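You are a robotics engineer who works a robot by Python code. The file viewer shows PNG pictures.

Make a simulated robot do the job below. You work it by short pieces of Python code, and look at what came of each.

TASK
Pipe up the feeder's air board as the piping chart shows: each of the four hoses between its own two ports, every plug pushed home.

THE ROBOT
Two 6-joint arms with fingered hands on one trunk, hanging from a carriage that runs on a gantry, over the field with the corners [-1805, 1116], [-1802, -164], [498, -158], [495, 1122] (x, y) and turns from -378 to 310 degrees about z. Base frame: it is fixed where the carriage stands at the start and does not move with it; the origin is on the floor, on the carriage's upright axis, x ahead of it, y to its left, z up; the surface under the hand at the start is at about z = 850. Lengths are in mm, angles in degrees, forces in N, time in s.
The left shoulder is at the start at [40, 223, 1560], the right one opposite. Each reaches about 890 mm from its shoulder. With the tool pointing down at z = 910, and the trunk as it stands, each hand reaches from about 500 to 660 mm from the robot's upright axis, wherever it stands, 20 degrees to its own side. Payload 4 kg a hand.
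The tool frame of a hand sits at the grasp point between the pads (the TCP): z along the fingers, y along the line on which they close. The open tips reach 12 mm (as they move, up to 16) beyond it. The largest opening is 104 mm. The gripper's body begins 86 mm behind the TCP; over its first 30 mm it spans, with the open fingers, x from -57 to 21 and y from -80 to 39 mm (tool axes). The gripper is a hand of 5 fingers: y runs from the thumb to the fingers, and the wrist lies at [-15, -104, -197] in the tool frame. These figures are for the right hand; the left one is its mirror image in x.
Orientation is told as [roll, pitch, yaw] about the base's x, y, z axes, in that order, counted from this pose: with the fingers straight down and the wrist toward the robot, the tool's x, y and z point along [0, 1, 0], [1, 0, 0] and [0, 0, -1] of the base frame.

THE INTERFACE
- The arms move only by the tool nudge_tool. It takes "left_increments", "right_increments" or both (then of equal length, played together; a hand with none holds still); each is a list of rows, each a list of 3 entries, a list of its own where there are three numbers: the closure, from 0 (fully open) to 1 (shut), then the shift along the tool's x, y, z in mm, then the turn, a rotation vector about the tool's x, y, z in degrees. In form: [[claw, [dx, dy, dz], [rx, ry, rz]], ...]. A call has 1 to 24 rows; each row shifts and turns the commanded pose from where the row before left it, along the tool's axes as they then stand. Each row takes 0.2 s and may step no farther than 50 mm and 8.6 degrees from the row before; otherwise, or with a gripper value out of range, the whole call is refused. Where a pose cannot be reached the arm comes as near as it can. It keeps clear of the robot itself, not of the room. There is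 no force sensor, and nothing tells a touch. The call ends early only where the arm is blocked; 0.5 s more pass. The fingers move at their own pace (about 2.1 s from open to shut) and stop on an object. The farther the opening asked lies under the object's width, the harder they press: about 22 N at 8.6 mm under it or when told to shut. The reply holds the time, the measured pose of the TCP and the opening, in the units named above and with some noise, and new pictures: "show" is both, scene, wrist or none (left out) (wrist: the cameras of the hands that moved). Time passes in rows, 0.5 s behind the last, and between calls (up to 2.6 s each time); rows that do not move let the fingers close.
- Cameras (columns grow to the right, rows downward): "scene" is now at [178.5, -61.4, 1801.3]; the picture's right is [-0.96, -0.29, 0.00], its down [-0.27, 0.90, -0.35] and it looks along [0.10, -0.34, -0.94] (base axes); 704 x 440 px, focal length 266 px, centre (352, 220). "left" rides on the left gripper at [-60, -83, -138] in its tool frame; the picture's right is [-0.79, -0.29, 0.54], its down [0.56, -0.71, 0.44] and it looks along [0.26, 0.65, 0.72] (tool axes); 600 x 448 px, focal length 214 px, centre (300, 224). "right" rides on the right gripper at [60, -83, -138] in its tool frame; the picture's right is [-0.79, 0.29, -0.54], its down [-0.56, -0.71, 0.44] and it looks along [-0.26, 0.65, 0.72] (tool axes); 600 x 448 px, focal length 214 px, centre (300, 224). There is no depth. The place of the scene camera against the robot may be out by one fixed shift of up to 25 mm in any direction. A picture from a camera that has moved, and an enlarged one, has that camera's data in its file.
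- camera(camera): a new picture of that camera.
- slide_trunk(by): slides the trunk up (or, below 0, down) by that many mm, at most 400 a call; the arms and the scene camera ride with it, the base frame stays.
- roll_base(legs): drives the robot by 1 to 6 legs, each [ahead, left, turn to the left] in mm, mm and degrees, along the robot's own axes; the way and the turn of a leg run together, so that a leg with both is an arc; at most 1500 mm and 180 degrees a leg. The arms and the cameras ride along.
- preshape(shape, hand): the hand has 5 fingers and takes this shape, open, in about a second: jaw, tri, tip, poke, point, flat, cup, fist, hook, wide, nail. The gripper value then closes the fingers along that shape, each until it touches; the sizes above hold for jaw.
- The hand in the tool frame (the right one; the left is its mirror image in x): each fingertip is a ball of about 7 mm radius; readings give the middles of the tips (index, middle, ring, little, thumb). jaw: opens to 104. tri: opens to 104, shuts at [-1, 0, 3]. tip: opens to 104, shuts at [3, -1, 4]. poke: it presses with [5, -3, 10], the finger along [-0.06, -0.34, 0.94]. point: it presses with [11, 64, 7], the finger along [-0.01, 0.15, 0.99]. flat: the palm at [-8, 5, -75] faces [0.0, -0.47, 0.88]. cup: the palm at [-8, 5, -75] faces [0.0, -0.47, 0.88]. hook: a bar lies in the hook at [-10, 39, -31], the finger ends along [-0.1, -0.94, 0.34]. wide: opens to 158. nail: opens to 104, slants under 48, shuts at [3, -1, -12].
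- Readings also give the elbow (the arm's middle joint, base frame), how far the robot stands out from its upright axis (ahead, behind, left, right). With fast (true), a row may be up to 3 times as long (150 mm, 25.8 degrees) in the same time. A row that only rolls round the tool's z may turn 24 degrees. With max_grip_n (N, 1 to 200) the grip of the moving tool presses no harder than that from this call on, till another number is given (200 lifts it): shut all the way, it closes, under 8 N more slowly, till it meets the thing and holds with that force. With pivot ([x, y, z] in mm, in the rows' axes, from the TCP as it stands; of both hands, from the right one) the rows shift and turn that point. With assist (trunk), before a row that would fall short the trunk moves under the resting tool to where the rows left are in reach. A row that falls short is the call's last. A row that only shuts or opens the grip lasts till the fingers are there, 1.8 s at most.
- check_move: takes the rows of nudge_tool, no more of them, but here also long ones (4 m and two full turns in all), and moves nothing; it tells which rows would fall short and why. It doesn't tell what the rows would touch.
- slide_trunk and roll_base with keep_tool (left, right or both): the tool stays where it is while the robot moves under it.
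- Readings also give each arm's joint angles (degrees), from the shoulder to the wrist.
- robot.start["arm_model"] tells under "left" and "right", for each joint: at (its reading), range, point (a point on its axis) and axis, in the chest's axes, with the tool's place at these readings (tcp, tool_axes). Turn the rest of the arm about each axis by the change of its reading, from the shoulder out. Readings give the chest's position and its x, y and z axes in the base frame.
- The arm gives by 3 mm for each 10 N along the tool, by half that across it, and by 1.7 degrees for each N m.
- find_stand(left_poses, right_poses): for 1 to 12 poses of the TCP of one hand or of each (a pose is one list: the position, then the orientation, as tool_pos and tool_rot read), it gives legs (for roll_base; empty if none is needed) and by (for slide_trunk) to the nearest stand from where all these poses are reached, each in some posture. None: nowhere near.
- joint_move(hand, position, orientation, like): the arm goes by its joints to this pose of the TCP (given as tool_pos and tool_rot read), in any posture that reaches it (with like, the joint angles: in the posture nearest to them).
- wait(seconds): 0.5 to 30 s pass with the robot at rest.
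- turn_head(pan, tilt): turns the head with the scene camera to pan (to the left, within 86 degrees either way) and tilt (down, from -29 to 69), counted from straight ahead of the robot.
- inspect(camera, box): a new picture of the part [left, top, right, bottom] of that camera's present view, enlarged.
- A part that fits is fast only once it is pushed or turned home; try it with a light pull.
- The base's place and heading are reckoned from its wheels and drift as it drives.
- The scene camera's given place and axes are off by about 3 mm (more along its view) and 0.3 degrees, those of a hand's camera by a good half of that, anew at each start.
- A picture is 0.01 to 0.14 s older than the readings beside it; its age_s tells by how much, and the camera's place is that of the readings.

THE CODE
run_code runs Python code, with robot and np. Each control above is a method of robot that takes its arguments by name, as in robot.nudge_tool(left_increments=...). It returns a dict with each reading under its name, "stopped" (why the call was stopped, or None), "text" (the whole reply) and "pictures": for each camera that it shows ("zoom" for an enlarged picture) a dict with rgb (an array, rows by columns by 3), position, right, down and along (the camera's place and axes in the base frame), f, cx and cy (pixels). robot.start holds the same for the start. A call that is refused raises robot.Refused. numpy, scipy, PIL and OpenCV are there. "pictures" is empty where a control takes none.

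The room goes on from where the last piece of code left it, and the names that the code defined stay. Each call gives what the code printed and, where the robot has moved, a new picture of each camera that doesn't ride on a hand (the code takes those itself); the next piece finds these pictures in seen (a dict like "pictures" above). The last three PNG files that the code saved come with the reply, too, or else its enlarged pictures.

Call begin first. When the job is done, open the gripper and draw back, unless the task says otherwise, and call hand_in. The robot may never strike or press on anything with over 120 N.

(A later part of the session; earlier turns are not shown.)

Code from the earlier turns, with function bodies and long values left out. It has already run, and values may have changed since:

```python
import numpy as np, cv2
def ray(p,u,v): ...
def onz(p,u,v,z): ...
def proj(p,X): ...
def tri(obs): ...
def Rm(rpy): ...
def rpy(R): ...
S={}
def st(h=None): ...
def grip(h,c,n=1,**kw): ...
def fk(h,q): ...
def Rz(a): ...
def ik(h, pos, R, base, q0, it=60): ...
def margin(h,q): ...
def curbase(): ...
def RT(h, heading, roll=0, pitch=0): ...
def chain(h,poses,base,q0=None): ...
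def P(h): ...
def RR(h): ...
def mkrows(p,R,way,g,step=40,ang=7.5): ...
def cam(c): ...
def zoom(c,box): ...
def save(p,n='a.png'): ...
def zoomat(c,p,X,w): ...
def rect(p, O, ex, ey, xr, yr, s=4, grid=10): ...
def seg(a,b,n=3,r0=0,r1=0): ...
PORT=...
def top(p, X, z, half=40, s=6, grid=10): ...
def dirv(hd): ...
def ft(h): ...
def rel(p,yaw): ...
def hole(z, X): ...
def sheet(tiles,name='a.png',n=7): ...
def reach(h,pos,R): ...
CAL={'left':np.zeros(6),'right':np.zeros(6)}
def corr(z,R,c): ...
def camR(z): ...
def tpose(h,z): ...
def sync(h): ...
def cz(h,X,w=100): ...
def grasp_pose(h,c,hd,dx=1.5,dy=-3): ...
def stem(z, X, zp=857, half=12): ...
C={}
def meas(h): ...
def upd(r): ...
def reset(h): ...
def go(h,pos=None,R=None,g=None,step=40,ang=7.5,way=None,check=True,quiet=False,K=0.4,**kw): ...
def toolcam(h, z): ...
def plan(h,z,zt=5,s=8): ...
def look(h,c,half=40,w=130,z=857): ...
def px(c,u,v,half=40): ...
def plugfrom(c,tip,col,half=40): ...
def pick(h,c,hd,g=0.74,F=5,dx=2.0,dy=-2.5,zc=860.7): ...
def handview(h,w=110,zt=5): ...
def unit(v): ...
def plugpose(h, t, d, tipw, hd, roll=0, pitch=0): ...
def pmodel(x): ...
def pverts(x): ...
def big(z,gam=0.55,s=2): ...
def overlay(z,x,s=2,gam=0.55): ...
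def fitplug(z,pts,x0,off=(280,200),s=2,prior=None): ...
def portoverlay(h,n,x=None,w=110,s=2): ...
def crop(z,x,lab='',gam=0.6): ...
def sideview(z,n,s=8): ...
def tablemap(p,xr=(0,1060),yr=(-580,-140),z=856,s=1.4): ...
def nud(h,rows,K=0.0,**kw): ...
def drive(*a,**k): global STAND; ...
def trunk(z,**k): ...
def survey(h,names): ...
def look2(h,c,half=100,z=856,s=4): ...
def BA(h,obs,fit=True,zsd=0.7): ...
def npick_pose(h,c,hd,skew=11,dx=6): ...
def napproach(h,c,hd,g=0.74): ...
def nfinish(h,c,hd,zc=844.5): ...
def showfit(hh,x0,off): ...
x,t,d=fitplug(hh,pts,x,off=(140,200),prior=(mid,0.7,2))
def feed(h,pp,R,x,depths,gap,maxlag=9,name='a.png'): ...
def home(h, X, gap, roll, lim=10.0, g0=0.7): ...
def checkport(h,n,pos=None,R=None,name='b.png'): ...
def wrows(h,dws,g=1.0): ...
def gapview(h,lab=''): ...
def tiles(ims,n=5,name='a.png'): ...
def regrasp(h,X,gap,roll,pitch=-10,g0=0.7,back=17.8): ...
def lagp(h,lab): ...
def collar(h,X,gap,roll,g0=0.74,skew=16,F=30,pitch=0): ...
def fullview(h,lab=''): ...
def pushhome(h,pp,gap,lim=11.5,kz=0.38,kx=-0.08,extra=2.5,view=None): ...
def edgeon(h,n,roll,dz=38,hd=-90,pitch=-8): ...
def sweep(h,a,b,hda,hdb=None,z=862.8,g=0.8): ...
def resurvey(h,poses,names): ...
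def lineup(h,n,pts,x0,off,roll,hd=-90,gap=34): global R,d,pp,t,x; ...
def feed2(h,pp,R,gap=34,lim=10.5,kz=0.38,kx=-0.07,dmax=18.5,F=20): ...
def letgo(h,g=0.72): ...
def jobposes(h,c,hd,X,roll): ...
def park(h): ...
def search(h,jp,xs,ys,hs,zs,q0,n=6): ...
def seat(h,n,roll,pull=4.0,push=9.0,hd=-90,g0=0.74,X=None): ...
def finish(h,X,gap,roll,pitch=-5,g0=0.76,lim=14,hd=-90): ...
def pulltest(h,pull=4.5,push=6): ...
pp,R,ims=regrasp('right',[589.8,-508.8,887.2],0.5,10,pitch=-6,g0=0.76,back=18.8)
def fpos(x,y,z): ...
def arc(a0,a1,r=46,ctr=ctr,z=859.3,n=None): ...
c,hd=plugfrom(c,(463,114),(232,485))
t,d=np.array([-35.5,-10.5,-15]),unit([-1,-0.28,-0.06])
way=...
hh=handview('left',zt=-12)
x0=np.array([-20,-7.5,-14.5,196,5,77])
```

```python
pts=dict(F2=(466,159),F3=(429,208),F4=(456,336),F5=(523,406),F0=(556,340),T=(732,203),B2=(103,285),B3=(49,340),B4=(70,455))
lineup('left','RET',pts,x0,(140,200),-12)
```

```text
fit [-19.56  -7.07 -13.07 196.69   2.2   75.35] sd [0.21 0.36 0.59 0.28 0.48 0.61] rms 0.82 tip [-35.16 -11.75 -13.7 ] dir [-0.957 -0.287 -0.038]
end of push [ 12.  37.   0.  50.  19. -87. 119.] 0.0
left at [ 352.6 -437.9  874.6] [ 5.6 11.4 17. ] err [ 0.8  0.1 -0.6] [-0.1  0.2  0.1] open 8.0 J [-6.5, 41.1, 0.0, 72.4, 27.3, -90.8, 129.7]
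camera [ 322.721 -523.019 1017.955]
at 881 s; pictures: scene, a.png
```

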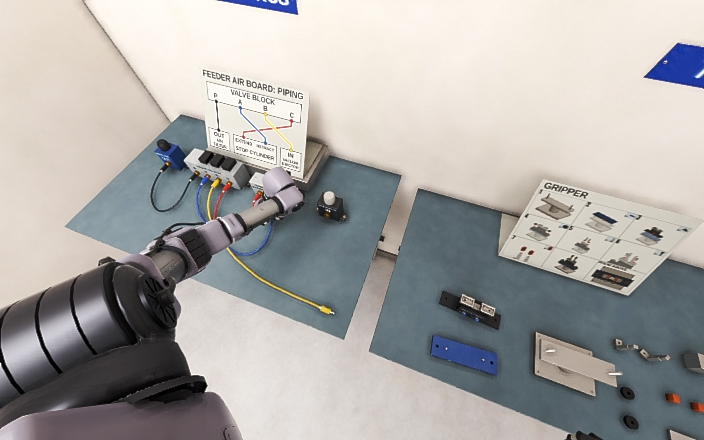

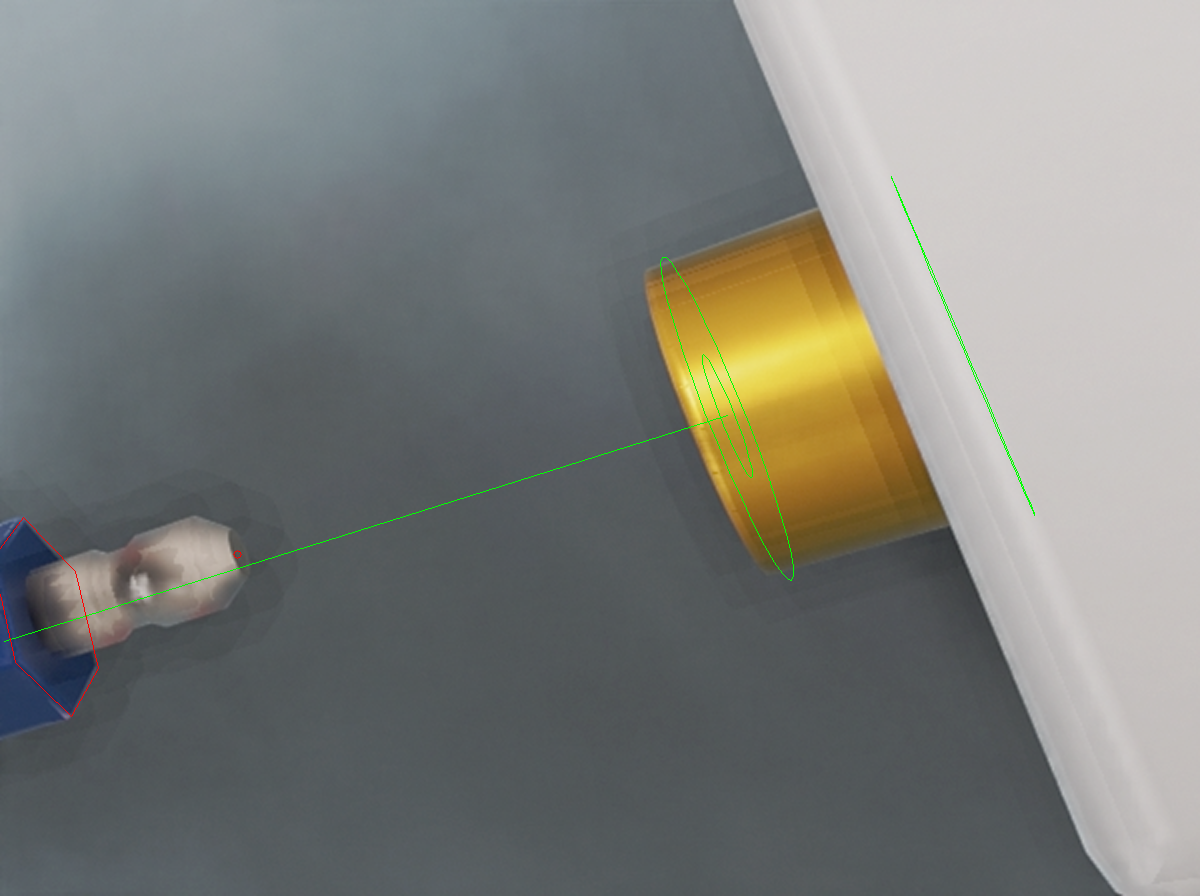

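```python
pp=pp+[-0.5,1.0,0]
go('left',pp+[0,-26,0],R,step=6,K=0)
im,z=portoverlay('left','RET',x,w=110);save(im,'a.png')
```

```text
left at [ 350.7 -463.2  875.1] [ 5.8 11.  17.1] err [-0.7 -0.2 -0. ] [ 0.2 -0.2  0.1] open 7.9 J [0.9, 39.2, 0.0, 64.0, 23.5, -90.4, 125.1]
at 883 s; pictures: scene, a.png
```

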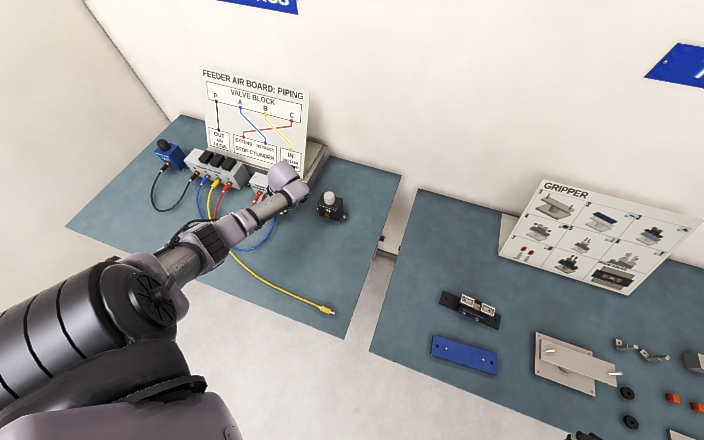

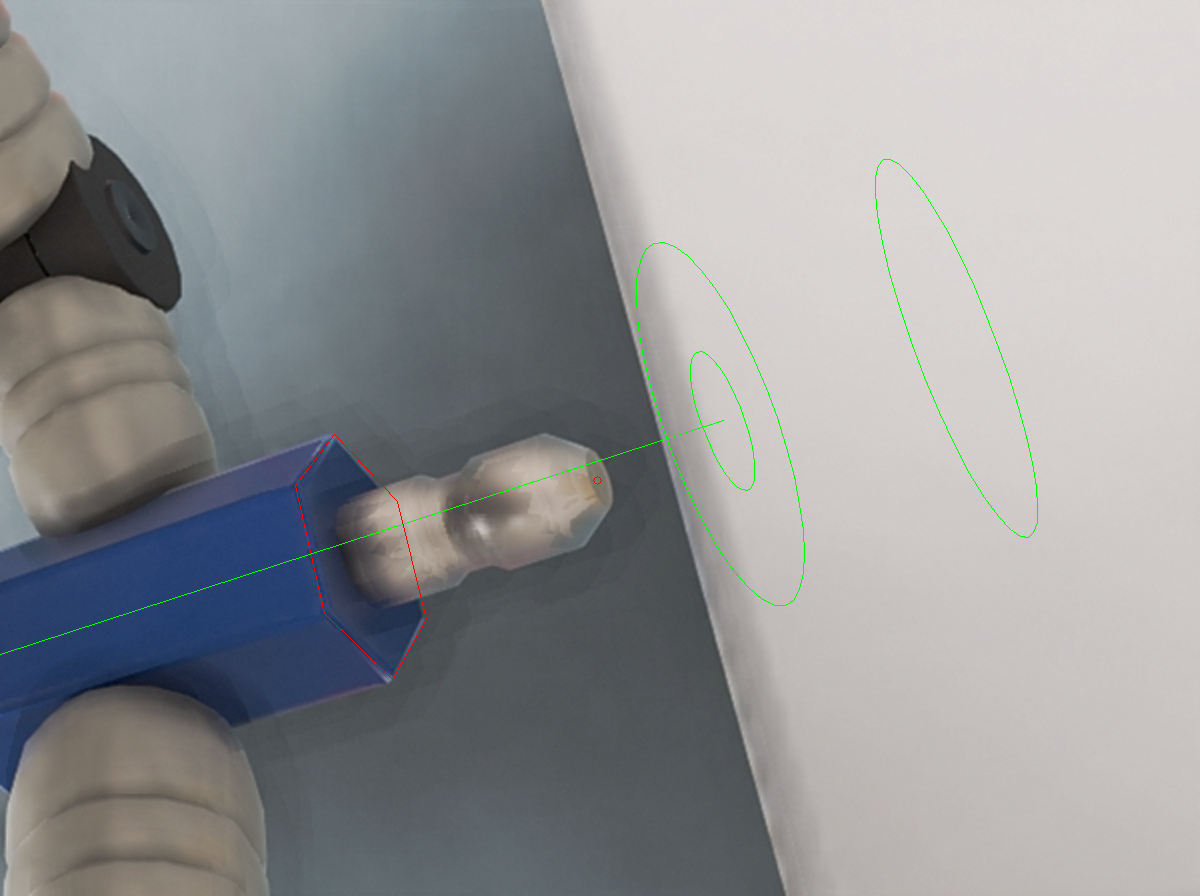

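```python
pp=pp+[1.0,0,0]
feed2('left',pp,R,lim=12)
```

```text
-2 depth -2.2 lag 0.2  dx 0.5 dz -0.3 7.9
0 depth 0.4 lag -0.4  dx -0.5 dz 0.2 7.4
2 depth 1.3 lag 0.7  dx -0.2 dz 0.8 7.1
4 depth 4.4 lag -0.4  dx -1.4 dz 0.4 7.3
6 depth 4.6 lag 1.4  dx -0.3 dz -0.2 7.2
8 depth 5.8 lag 2.2  dx -0.6 dz 0.4 7.2
10 depth 6.9 lag 3.1  dx 0.5 dz 0.7 7.2
12 depth 8.8 lag 3.2  dx -0.7 dz 1.1 7.2
14 depth 10.8 lag 3.2  dx 0.1 dz -0.1 6.7
16 depth 10.1 lag 5.9  dx -0.1 dz 0.1 6.6
18 depth 11.4 lag 6.6  dx 0.5 dz 0.3 6.6
20 depth 12.1 lag 7.9  dx -0.8 dz 0.1 6.7
22 depth 13.9 lag 8.1  dx -0.6 dz 0.1 6.4
24 depth 15.3 lag 8.7  dx -0.2 dz -0.6 6.4
26 depth 18.1 lag 7.9  dx -1.2 dz -0.5 6.4
28 depth 18.8 lag 9.2  dx -1.1 dz -0.4 6.4
relaxed [ -1.7 -17.1  -0.6]
at 893 s; pictures: scene, a.png
```

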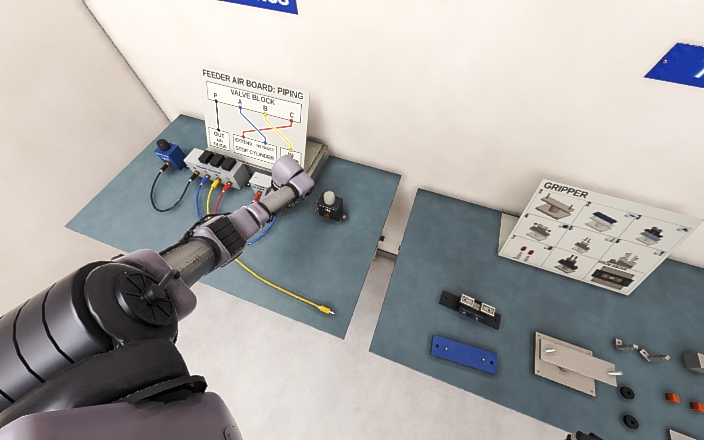

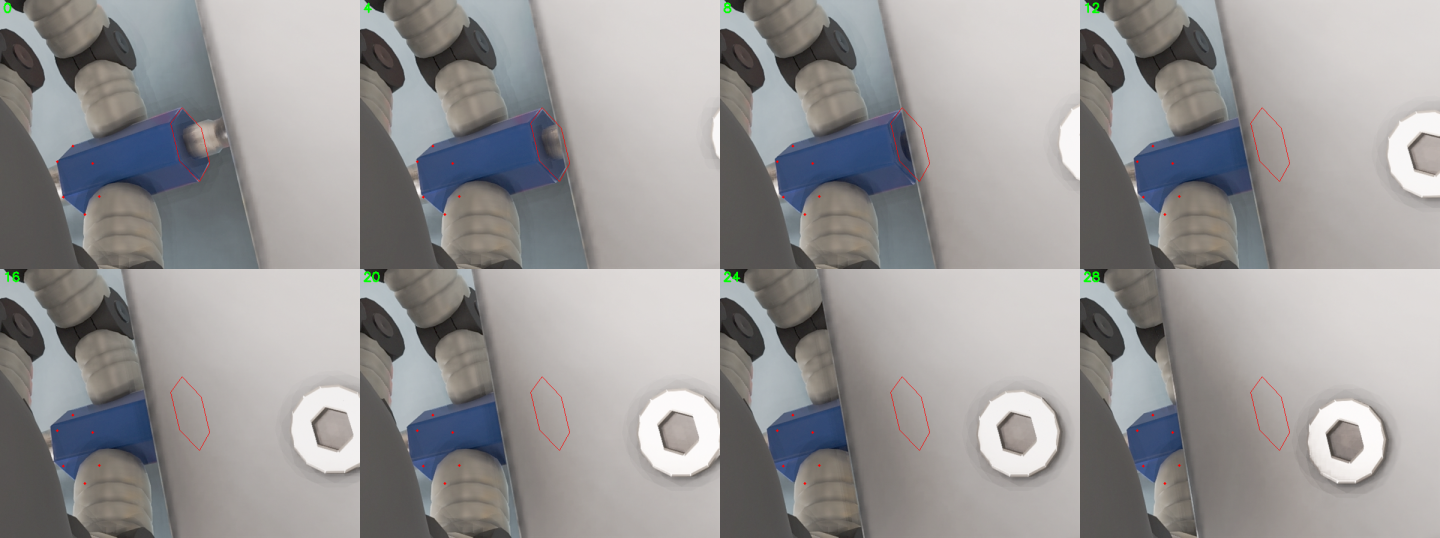

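```python
letgo('left')
save(edgeon('left','RET',-12),'a.png')
```

```text
camera [ 302.1 -510.4 1083. ]
at 898 s; pictures: scene, a.png
```

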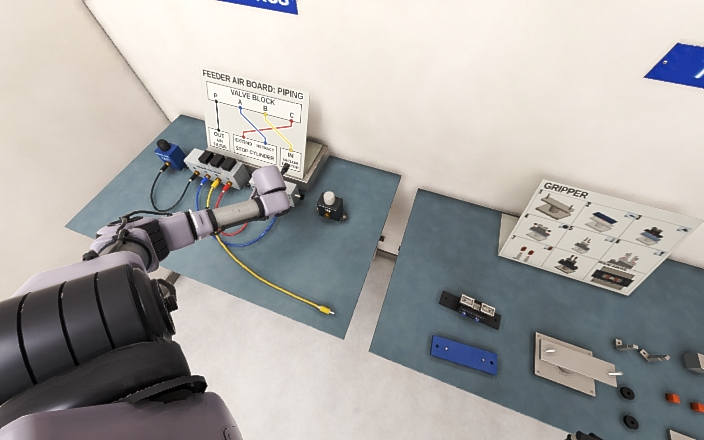

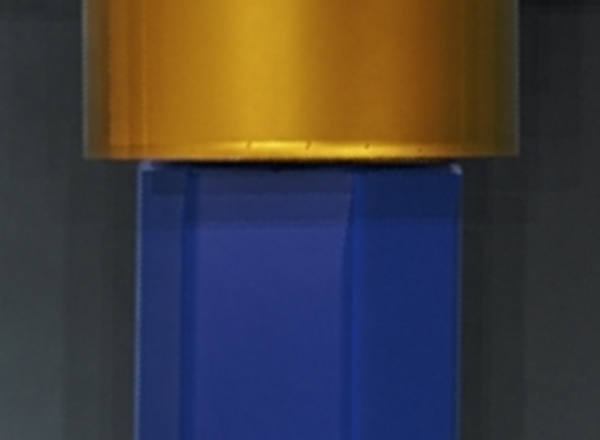

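```python
pp,R,ims=regrasp('left',[353.3,-509.2,885.5],0.2,-12,pitch=-6,g0=0.76,back=18.3)
save(np.hstack(ims),'a.png')
```

```text
reach [ -5.  41.   0.  71.  18. -77. 121.] 0.0
left at [ 354.2 -491.2  886.3] [-6.  12.2 -0.1] err [-0.6 -0.7 -0.9] [ 0.   0.2 -0.1] open 25.2 J [-8.7, 42.1, 0.0, 74.1, 19.5, -76.6, 123.1]
7.9 [[-5.8, 10.3, 3.8], [9.6, 9.4, 4.4], [0.3, -12.6, 3.4]] [-1.  -0.6 -0.9]
at 906 s; pictures: scene, a.png
```

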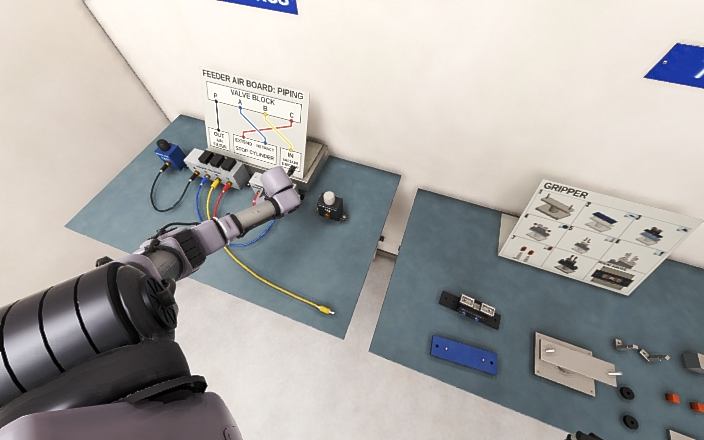

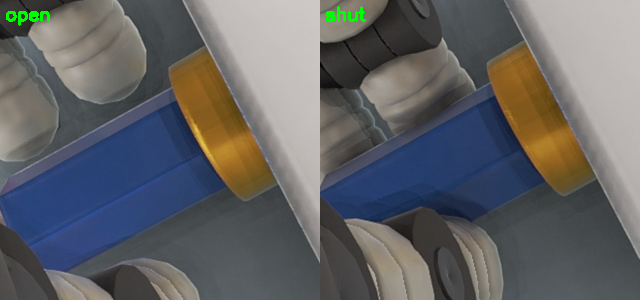

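```python
pulltest('left')
letgo('left',0.76)
save(edgeon('left','RET',-12),'a.png')
```

```text
pull -4.5 moved [0.8 1.2 0.6]
neutral 0 moved [ 0.1  0.7 -0. ]
push 6 moved [ 0.2 -0.7 -0. ]
end 1.0 moved [ 0.6 -0.3  0.8]
camera [ 302.9 -508.8 1083.5]
at 914 s; pictures: scene, a.png
```

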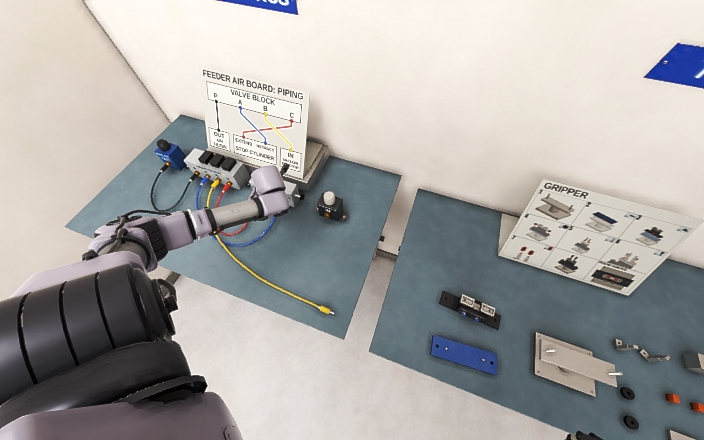

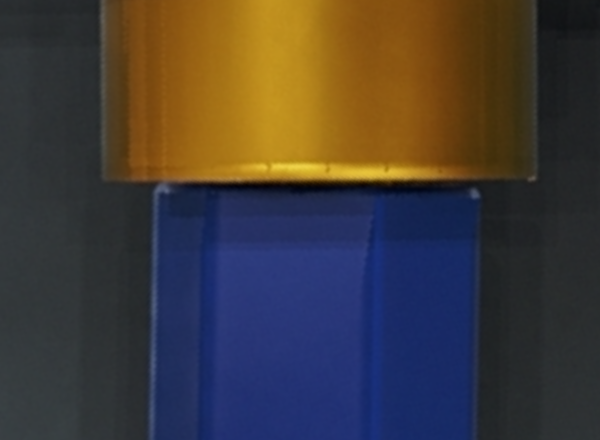

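```python
R_=RT('left',-90,-12,-6);p_=np.array([457.8,-509.0,885.5])+[0,18.5,0]-R_@[0,-1.2,2.0]
for dy in (0,-13):
    q,e,_=ik('left',p_+[0,dy,0],R_,curbase(),S['left_joint angles']);print(q.round(),e,margin('left',q))
go('left',C['left'][0]+[0,25,25],step=20)
zs=zoomat('scene',cam('scene'),[350,-400,860],300)
save(tablemap(zs),'a.png')
```

```text
[-12.  50.   0.  62.  30. -64. 116.] 0.08486470690471822 51.16965109627935
[ -8.  49.   0.  57.  29. -64. 113.] 0.18732033269905693 51.208052371192146
left at [ 352.7 -442.8  949.9] [-8.  11.9 -0.1] err [-0.8  0.8 -0.7] [-0.  -0.1 -0. ] open 23.9 J [-33.1, 60.0, 0.0, 100.4, 31.9, -77.2, 146.0]
at 915 s; pictures: scene, a.png
```

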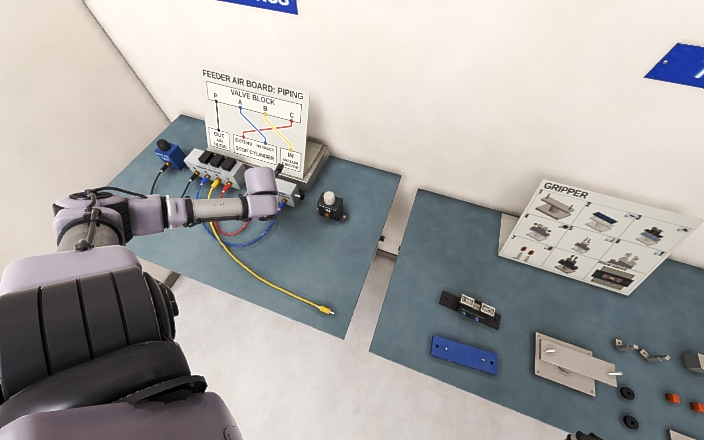

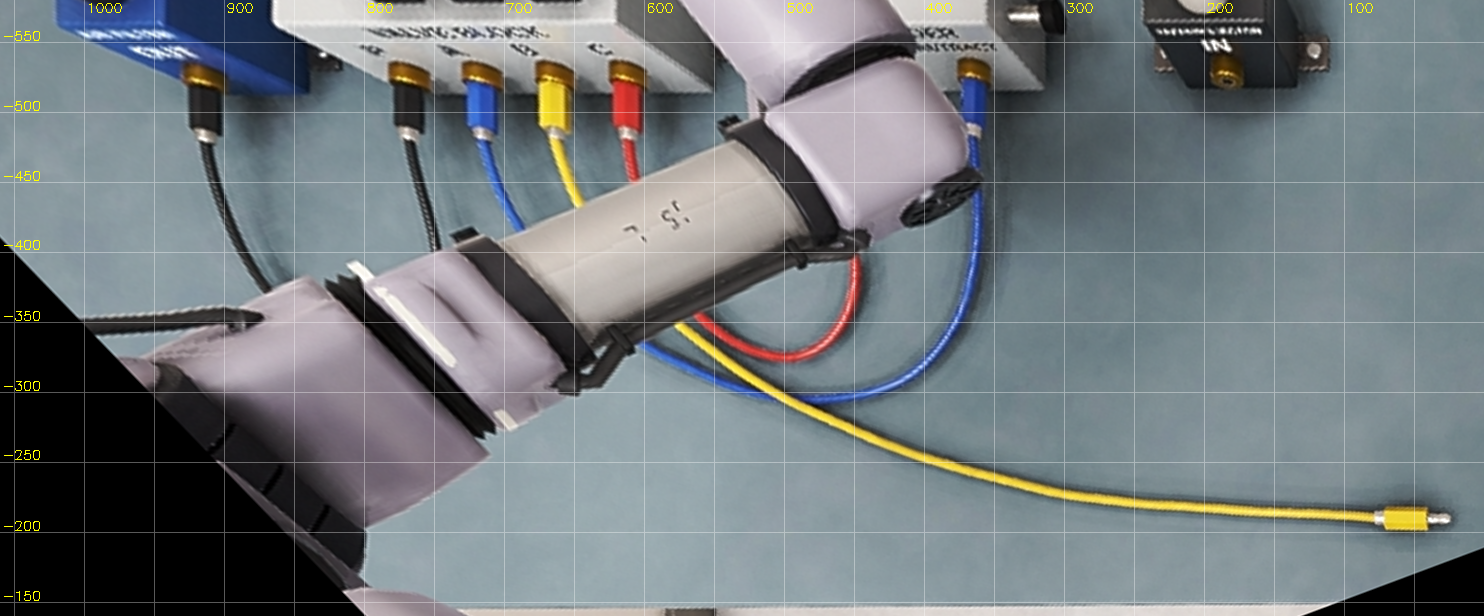

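```python
go('left',[353,-470,930],RT('left',-90,-12,-6),step=15)
drive(87,130,-124)
pp,R,ims=regrasp('left',[457.8,-508.8,885.5],0.2,-12,pitch=-6,g0=0.76,back=18.3)
save(np.hstack(ims),'a.png')
```

```text
left at [ 353.7 -469.3  930.2] [-6.1 12.1  0.4] err [0.7 0.7 0.2] [-0.1  0.1  0.4] open 23.9 J [-20.1, 51.0, 0.0, 89.6, 27.4, -80.9, 133.1]
left [462.7, -466.5, 930.1] [-6.3, 12.1, 0.4] open 23.9 J [-20.1, 50.9, 0.0, 89.4, 27.3, -80.8, 133.1] elb [498.2, -144.3, 1245.2]
right [-379.3, -93.8, 1073.5] [0.2, 0.1, -105.0] open 24.8 J [1.8, 7.7, 0.0, 125.4, 18.0, -90.9, -11.0] elb [-177.0, 214.3, 1116.5]
base [87.3, 129.8, -124.7] chest [89.9, 128.4, 1457.7] t 917.2
reach [ -5.  41.   0.  70.  18. -77. 121.] 0.0
left at [ 459.4 -490.3  885.9] [-5.8 12.4 -0.1] err [ 0.  -0.2 -1.3] [ 0.2  0.4 -0.1] open 23.9 J [-7.8, 41.5, 0.0, 73.9, 18.9, -77.3, 122.7]
7.4 [[-5.9, 8.3, 3.9], [10.0, 7.8, 3.9], [0.1, -15.3, 1.3]] [ 0.  -0.3 -0.9]
at 924 s; pictures: scene, a.png
```

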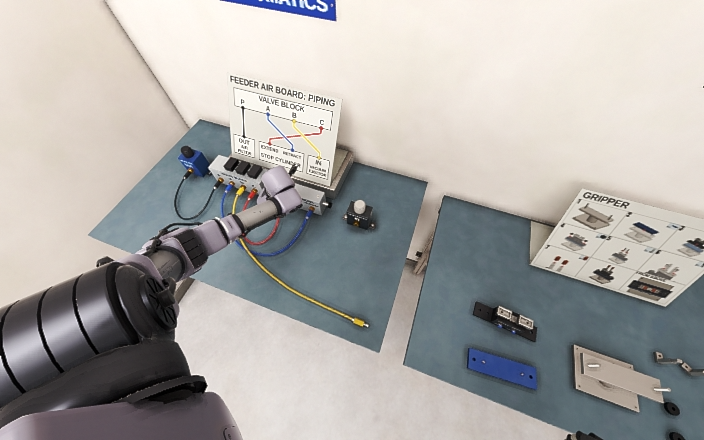

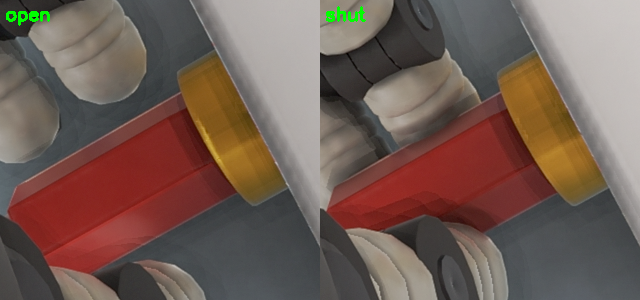

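```python
pulltest('left')
letgo('left',0.76)
save(edgeon('left','EXT',-12),'a.png')
jp=jobposes('left',np.array([57,-210]),-180,[176,-510,887],-12)
search('left',jp,[-350,-300,-250,-200,-150,-100],[100,150,200,250],[-135,-122,-110,-100],[1455,1500],[10,12,0,76,-14,-59,45],n=8)
```

```text
pull -4.5 moved [-0.5  0.6 -0.2]
neutral 0 moved [-0.1  0.2  0.4]
push 6 moved [ 0.2 -0.4  0.3]
end 1.0 moved [ 0.4  0.2 -0.1]
camera [ 406.7 -509.7 1082.5]
   (2, (-100, 150, -122, 1455), array([-38.,  -1.,   0., 103., -38., -42.,  66.]), array([  11.,   27.,    0.,   66.,   11., -100.,  127.]), np.float64(36.0))
   (0, (-150, 100, -110, 1455), array([-40.,  -2.,   0., 105., -33., -36.,  51.]), array([  14.,   19.,    0.,   66.,   -1., -100.,  118.]), np.float64(39.0))
   (0, (-100, 100, -110, 1455), array([-37., -11.,   0., 103., -39., -36.,  47.]), array([  16.,   13.,    0.,   66.,   -6., -102.,  120.]), np.float64(40.0))
   (-1, (-100, 100, -122, 1500), array([-41.,  -3.,   0.,  93., -53., -33.,  81.]), array([  3.,  24.,   0.,  68.,  10., -96., 130.]), np.float64(45.0))
   (-3, (-200, 100, -110, 1455), array([-43.,   8.,   0., 104., -29., -34.,  58.]), array([ 13.,  24.,   0.,  64.,   4., -97., 116.]), np.float64(34.0))
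   (-3, (-150, 150, -122, 1455), array([-43.,   8.,   0., 103., -35., -40.,  73.]), array([  8.,  32.,   0.,  64.,  16., -97., 125.]), np.float64(31.0))
   (-4, (-100, 150, -135, 1500), array([-44.,   5.,   0.,  92., -48., -39.,  96.]), array([ -7.,  38.,   0.,  67.,  29., -89., 138.]), np.float64(37.0))
   (-5, (-150, 100, -122, 1500), array([-45.,   4.,   0.,  92., -50., -31.,  87.]), array([  0.,  29.,   0.,  67.,  15., -92., 129.]), np.float64(42.0))
at 932 s; pictures: scene, a.png
```

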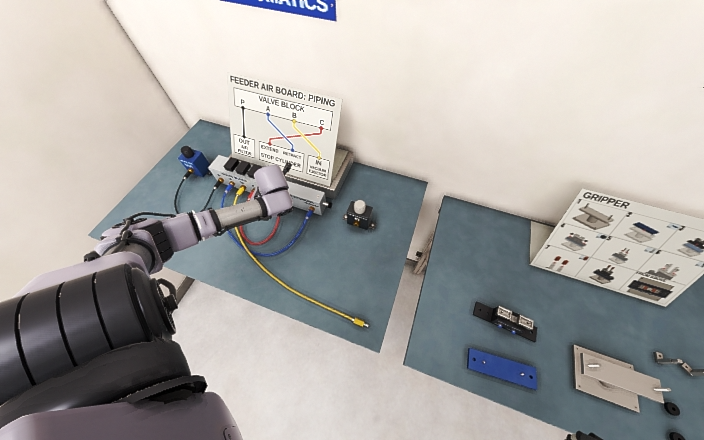

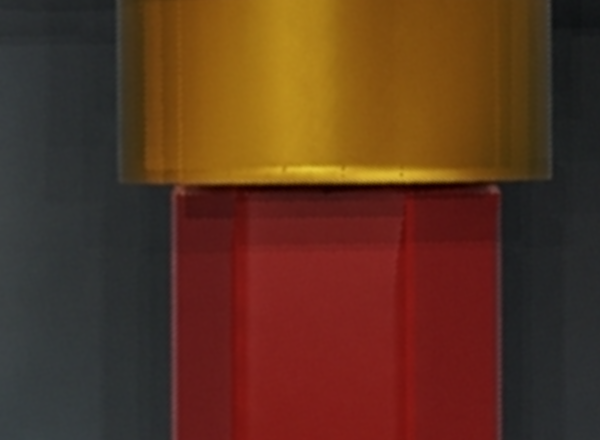

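```python
go('left',[440,-400,960],RT('left',-110,-10),step=20)
drive(-120,140,-124)
PORT['IN']=[175,-510,887.2]
X=175
poses=[([X-15,-400,950],RT('left',-110,-10)),([X-15,-385,935],RT('left',-125,-10)),([X-15,-410,935],RT('left',-140,-10)),([X-15,-425,930],RT('left',-160,-10)),([X+25,-410,935],RT('left',-150,-10))]
out=resurvey('left',poses,['IN'])
```

```text
left at [ 439.9 -398.3  960.4] [  0.    9.9 -20.2] err [-0.1  1.7  0.4] [-0.  -0.1 -0.2] open 25.3 J [-43.6, 66.4, 0.0, 110.1, 30.2, -74.9, 135.6]
left [230.7, -388.2, 959.8] [0.1, 10.0, -20.2] open 25.3 J [-43.5, 66.4, 0.0, 110.0, 30.4, -74.8, 135.5] elb [344.2, -139.4, 1335.3]
right [-587.2, -83.4, 1073.9] [0.1, 0.1, -105.0] open 24.8 J [1.8, 7.7, 0.0, 125.4, 18.0, -90.9, -11.0] elb [-384.0, 227.1, 1116.3]
base [-118.2, 139.2, -124.5] chest [-118.9, 140.0, 1458.1] t 935.6
IN 5 tri [ 178.9 -507.2  891. ] at z=887.1 [ 180.7 -509.2  887.1] sd [0.8 0.2 0. ] median [ 180.4 -509.1  887.1]
at 941 s; pictures: scene, a.png
```

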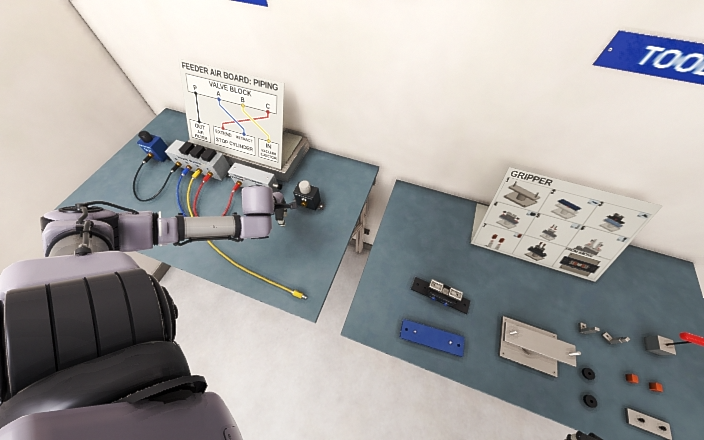

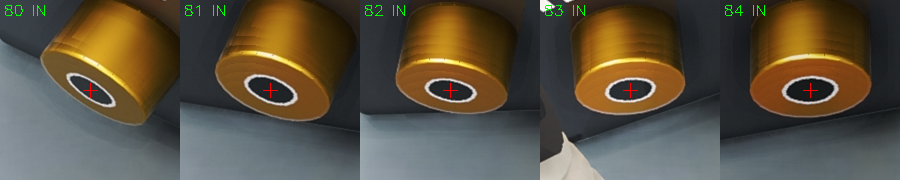

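```python
PORT['IN']=[180.0,-509.1,887.3]
v1=zoomat('left',cam('left'),[180,-550,920],260)
v2=zoomat('scene',cam('scene'),[180,-550,920],70)
print(v1['position'],v2['position'])
save(np.hstack([v1['rgb'][:440],v2['rgb'][:440]]),'a.png')
```

```text
[ 118.9 -390.1 1086.6] [-181.7  -66.2 1710.8]
at 941 s; pictures: a.png
```

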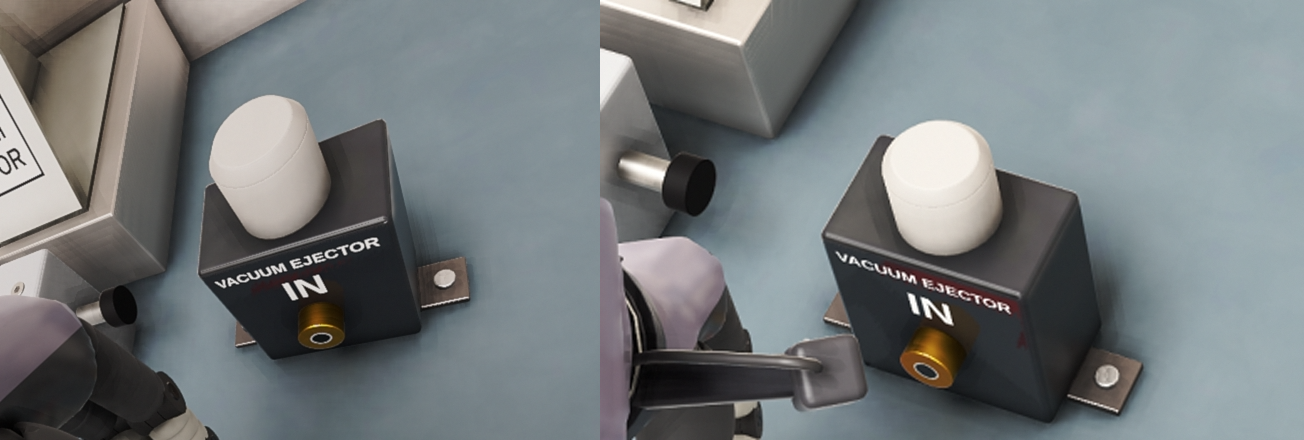

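```python
vc=corr(v1,tpose('left',v1)[1],CAL['left'])
def onplane(p,u,v,ax,val):
    o,d_=ray(p,u,v);return o+d_*(val-o[ax])/d_[ax]
print('front top corners',onplane(vc,200,273,1,-521),onplane(vc,388,220,1,-521))
zt=onplane(vc,388,220,1,-521)[2]
print('back top corner',onplane(vc,384,120,2,zt))
print('cap',tri([(vc,258,135),(v2,939-600,150)]))
t,d=np.array([-35.5,-10.5,-15]),unit([-1,-0.28,-0.06])
p_,R_=plugpose('left',t,d,np.array(PORT['IN'])+[0,-19,0],-90,-12)
print('camera at the end',p_+R_@np.array([-60,-83,-138]),'tcp',p_)
```

```text
front top corners [ 216.041 -521.     938.173] [ 140.705 -521.     937.353]
back top corner [ 140.254 -567.577  937.353]
cap (array([ 177.56 , -548.711,  965.481]), [array([ 3.3, -0.1]), array([-2.9, -1.8])])
camera at the end [ 144.224 -578.264 1018.407] tcp [ 177.758 -490.28   874.646]
at 941 s; pictures: none, as the robot has not moved
```

```python
c=np.array([57.,-210.]);hd=-180
p_,R_=npick_pose('left',c,hd)
for b in [(-120,140,-124,1458),(-120,240,-124,1458),(-100,260,-124,1458)]:
    print(b,[ (o[0].round(),round(o[1])) for o in chain('left',[(p_+[0,0,875],R_),(p_+[0,0,845],R_)],b,S['left_joint angles'])])
go('left',[150,-360,940],RT('left',-160,0),step=20)
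drive(-110,250,-124)
save(napproach('left',c,hd),'a.png')
```

```text
(-120, 140, -124, 1458) [(array([-45.,   3.,   0., 110., -36., -45.,  69.]), 14), (array([-43.,   3.,   0., 103., -39., -41.,  73.]), 14)]
(-120, 240, -124, 1458) [(array([-32.,  13.,   0., 105., -23., -52.,  66.]), 25), (array([-30.,  12.,   0.,  98., -26., -47.,  68.]), 23)]
(-100, 260, -124, 1458) [(array([-27.,  11.,   0., 103., -23., -54.,  63.]), 23), (array([-26.,  10.,   0.,  96., -25., -49.,  65.]), 22)]
left at [ 151.5 -360.6  939.8] [ -0.    0.1 -70. ] err [ 1.5 -0.6 -0.2] [ 0.1  0.  -0. ] open 25.3 J [-41.6, 40.9, 0.0, 113.0, -8.6, -60.2, 89.4]
left [162.5, -246.0, 939.9] [0.0, 0.1, -70.1] open 25.3 J [-41.6, 40.8, 0.0, 113.0, -8.7, -60.3, 89.3] elb [325.7, 89.4, 1245.1]
right [-574.8, 30.1, 1074.0] [0.2, 0.1, -105.0] open 24.8 J [1.8, 7.7, 0.0, 125.4, 18.0, -90.9, -11.0] elb [-373.2, 338.2, 1116.8]
base [-109.1, 252.6, -124.7] chest [-106.5, 253.0, 1458.0] t 943.8
left at [  61.9 -209.2  874. ] [  0.2  -0.  -79.1] err [-1.3  1.1 -1. ] [-0.  -0.2 -0.1] open 26.7 J [-29.2, 12.0, 0.0, 103.7, -23.5, -53.1, 64.1]
at 949 s; pictures: scene, a.png
```

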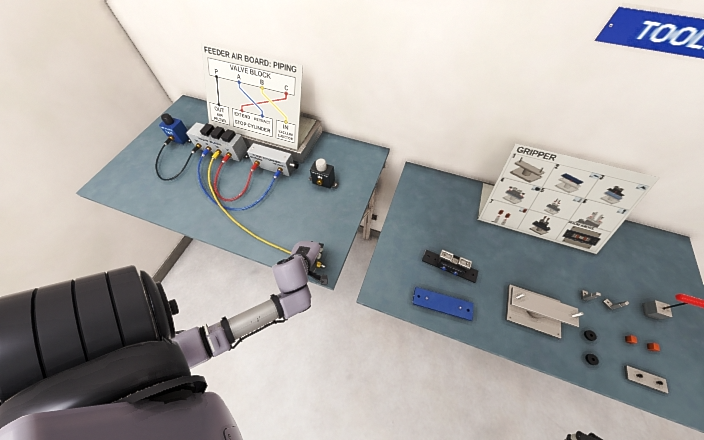

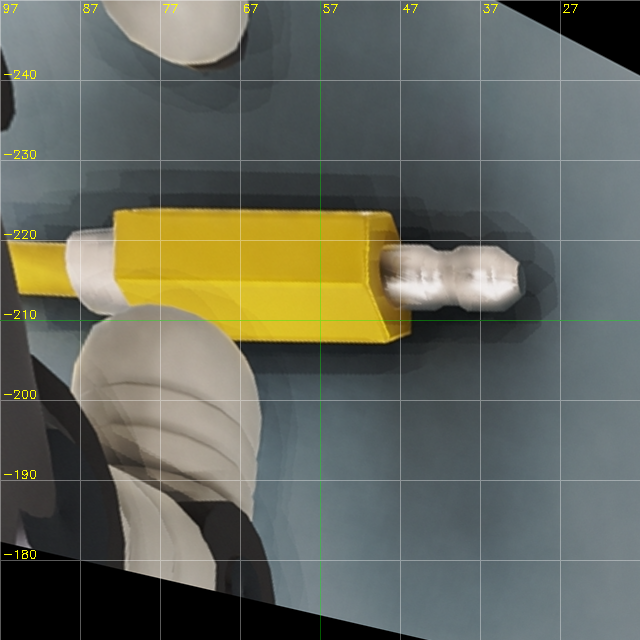

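```python
c,hd=plugfrom(c,(522,278),(82,272));print(c,hd)
if hd>0: hd-=360
p_,R_=npick_pose('left',c,hd);go('left',p_+[0,0,870],R_,step=10,quiet=True)
nfinish('left',c,hd)
```

```text
length 55.0
[  63.247 -215.68 ] 179.21874233839137
left at [  69.4 -217.4  845.2] [ -0.3  -0.1 -79.9] err [-0.  -1.3  0.7] [-0.2  0.2 -0.1] open 26.7 J [-27.8, 12.9, 0.0, 96.7, -24.0, -47.1, 66.3]
11.3 [[-6.7, 10.3, -12.0], [9.7, -3.7, -55.6], [-1.2, -16.1, -13.3]]
10.9 [[-6.7, 10.3, -12.0], [10.2, -2.1, -57.0], [-1.2, -16.1, -13.3]]
9.5 [[-7.3, 8.6, -12.0], [9.2, -2.7, -58.3], [-0.2, -15.1, -13.5]]
8.5 [[-7.3, 8.6, -12.0], [9.2, -2.7, -58.3], [1.1, -13.1, -13.3]]
at 956 s; pictures: scene, a.png
```

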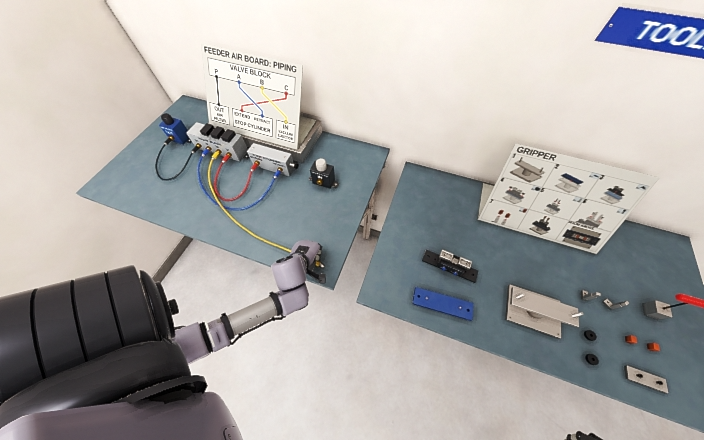

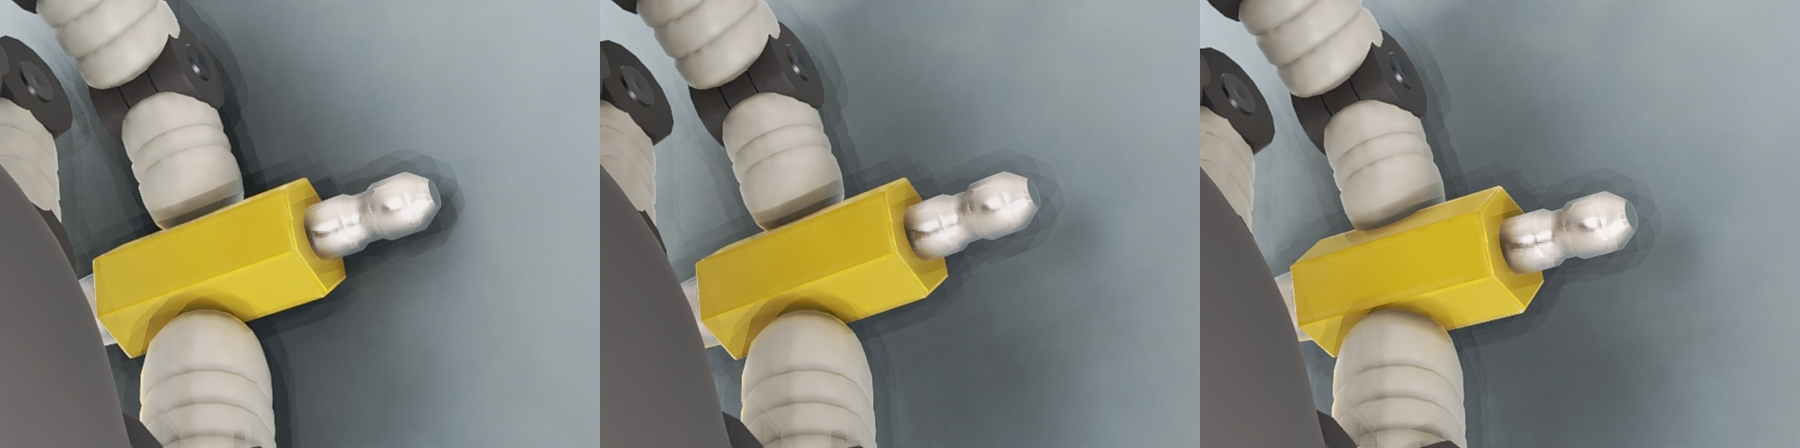

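```python
t,d=np.array([-35.5,-10.5,-15]),unit([-1,-0.28,-0.06])
way=[plugpose('left',t,d,[36,-240,886],-175,0),plugpose('left',t,d,[55,-300,888],-160,-2),plugpose('left',t,d,[90,-365,889],-138,-4)]
go('left',way=way,step=15,ang=4)
drive(-135,135,-124,keep_tool='left')
print(S['left_opening'])
way=[plugpose('left',t,d,[130,-415,889],-115,-7),plugpose('left',t,d,[168,-452,889],-96,-11),plugpose('left',t,d,np.array(PORT['IN'])+[0,36,0],-90,-12)]
go('left',way=way,step=15,ang=4)
print(S['left_opening'],ft('left'))
hh=handview('left',zt=-12); x0=np.array([-19.6,-7.1,-13.5,196.5,3,76]); save(showfit(hh,x0,(140,200)),'a.png')
```

```text
left at [ 117.8 -339.4  875.3] [  4.3   3.5 -32.8] err [ 0.  -0.1 -0.9] [-0.   0.1 -0.4] open 7.4 J [-0.8, 20.5, 0.0, 78.4, -13.0, -82.5, 91.8]
left [115.1, -339.3, 875.6] [4.3, 3.6, -32.5] open 7.4 J [-21.6, 19.1, 0.0, 98.9, -14.9, -85.2, 98.8] elb [172.1, -10.8, 1146.5]
right [-600.5, -88.4, 1074.3] [0.1, 0.1, -105.0] open 24.8 J [1.8, 7.7, 0.0, 125.4, 18.0, -90.9, -11.0] elb [-398.8, 219.4, 1117.2]
base [-132.7, 139.1, -124.4] chest [-132.8, 135.6, 1457.9] t 962.5
7.4
left at [ 179.5 -435.   874.9] [ 6.7 11.3 16.1] err [1.7 0.2 0.3] [0.1 0.2 0.2] open 8.4 J [-0.1, 34.3, 0.0, 72.5, 19.8, -96.8, 128.8]
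8.4 [[-7.3, 8.6, -12.0], [9.2, -2.7, -58.3], [0.1, -12.6, -13.4]]
at 965 s; pictures: scene, a.png
```

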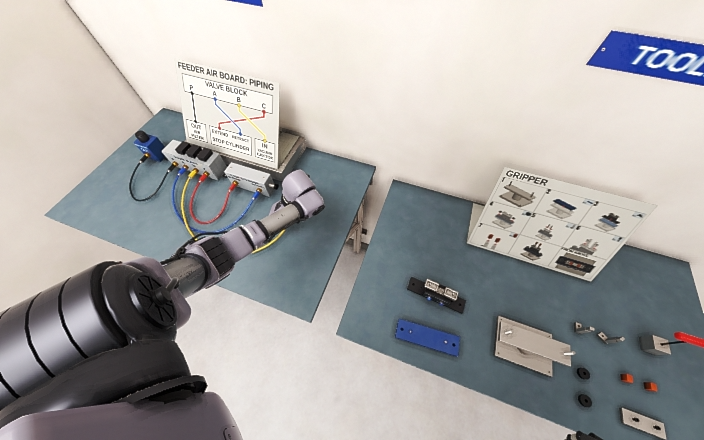

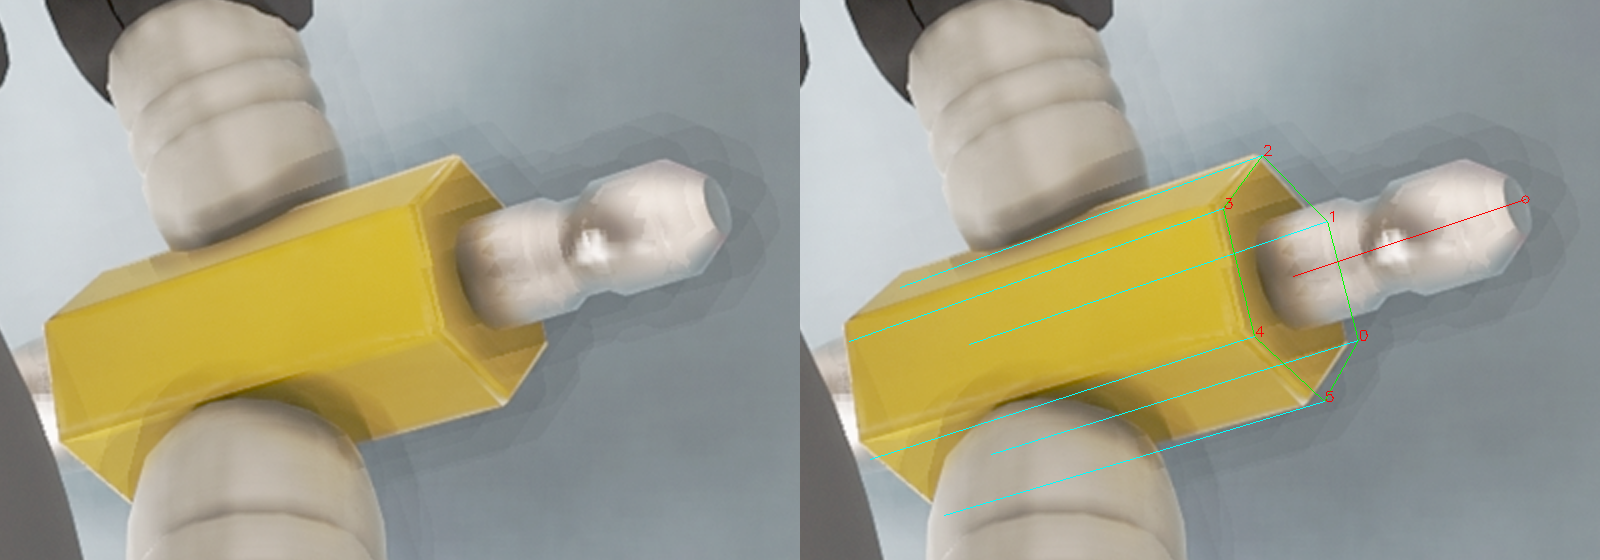

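```python
pts=dict(F2=(457,154),F3=(415,203),F4=(439,331),F5=(505,404),F0=(547,342),T=(718,206),B2=(102,271),B3=(45,323),B4=(60,440))
lineup('left','IN',pts,x0,(140,200),-12)
```

```text
fit [-19.18  -6.94 -13.9  198.64   3.64  73.78] sd [0.22 0.37 0.61 0.27 0.47 0.6 ] rms 0.71 tip [-34.59 -12.14 -14.93] dir [-0.946 -0.319 -0.064]
end of push [ 20.  32.   0.  46.  12. -91. 121.] 0.0
left at [ 176.7 -436.1  875.8] [ 7.7 10.8 18.8] err [-1.   1.5  0.9] [ 0.2  0.1 -0.2] open 8.3 J [1.7, 34.0, 0.0, 70.6, 20.3, -98.3, 129.7]
camera [ 148.699 -528.573 1015.583]
at 968 s; pictures: scene, a.png
```

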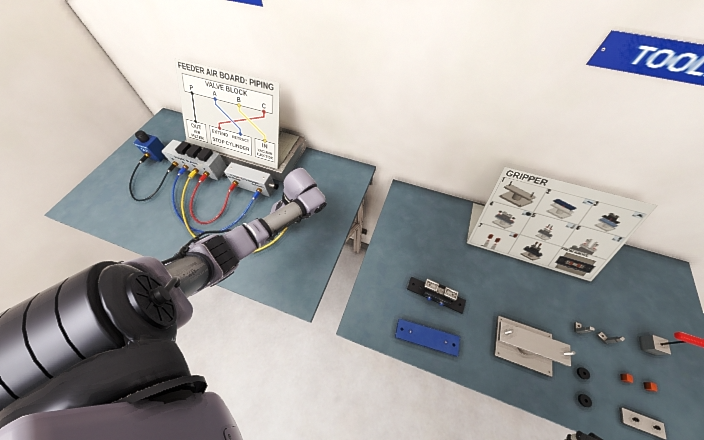

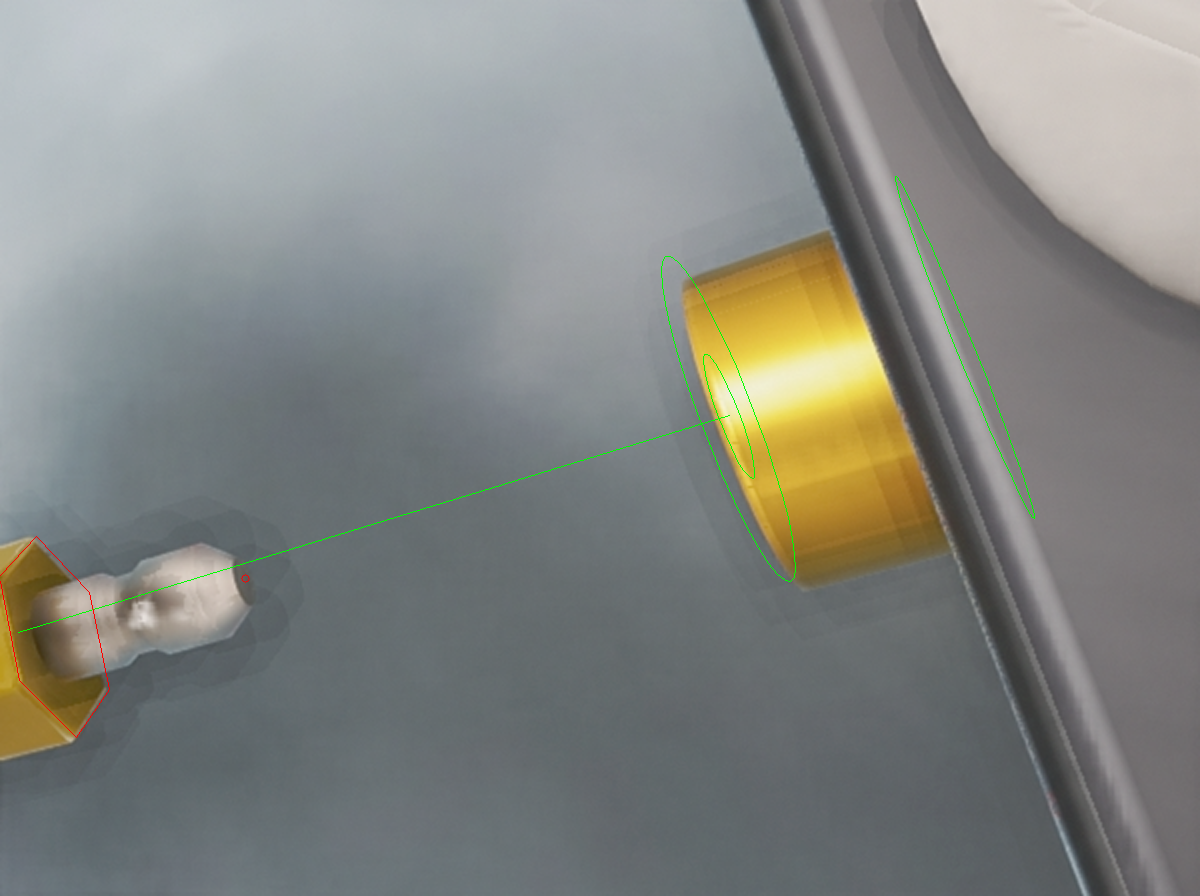

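```python
PORT['IN']=[178.7,-509.5,887.3]
pp=pp+[-0.9,-0.4,0]
go('left',pp+[0,-6,0],R,step=4,K=0)
im1,z=portoverlay('left','IN',x,w=125)
go('left',pp+[0,-24,0],R,step=6,K=0)
im2,z=portoverlay('left','IN',x,w=110)
save(np.hstack([cv2.resize(k,None,fx=0.7,fy=0.7) for k in (im1,im2)]),'a.png')
```

```text
left at [ 177.3 -442.4  875.1] [ 7.3 10.8 19.2] err [0.5 1.6 0.2] [-0.2 -0.   0.2] open 7.7 J [3.3, 33.7, 0.0, 68.6, 19.5, -97.8, 129.4]
left at [ 177.1 -463.   874.7] [ 7.3 10.9 19.1] err [ 0.3 -1.  -0.3] [-0.2  0.1  0.2] open 7.6 J [8.0, 33.1, 0.0, 62.3, 17.5, -96.2, 126.7]
at 973 s; pictures: scene, a.png
```

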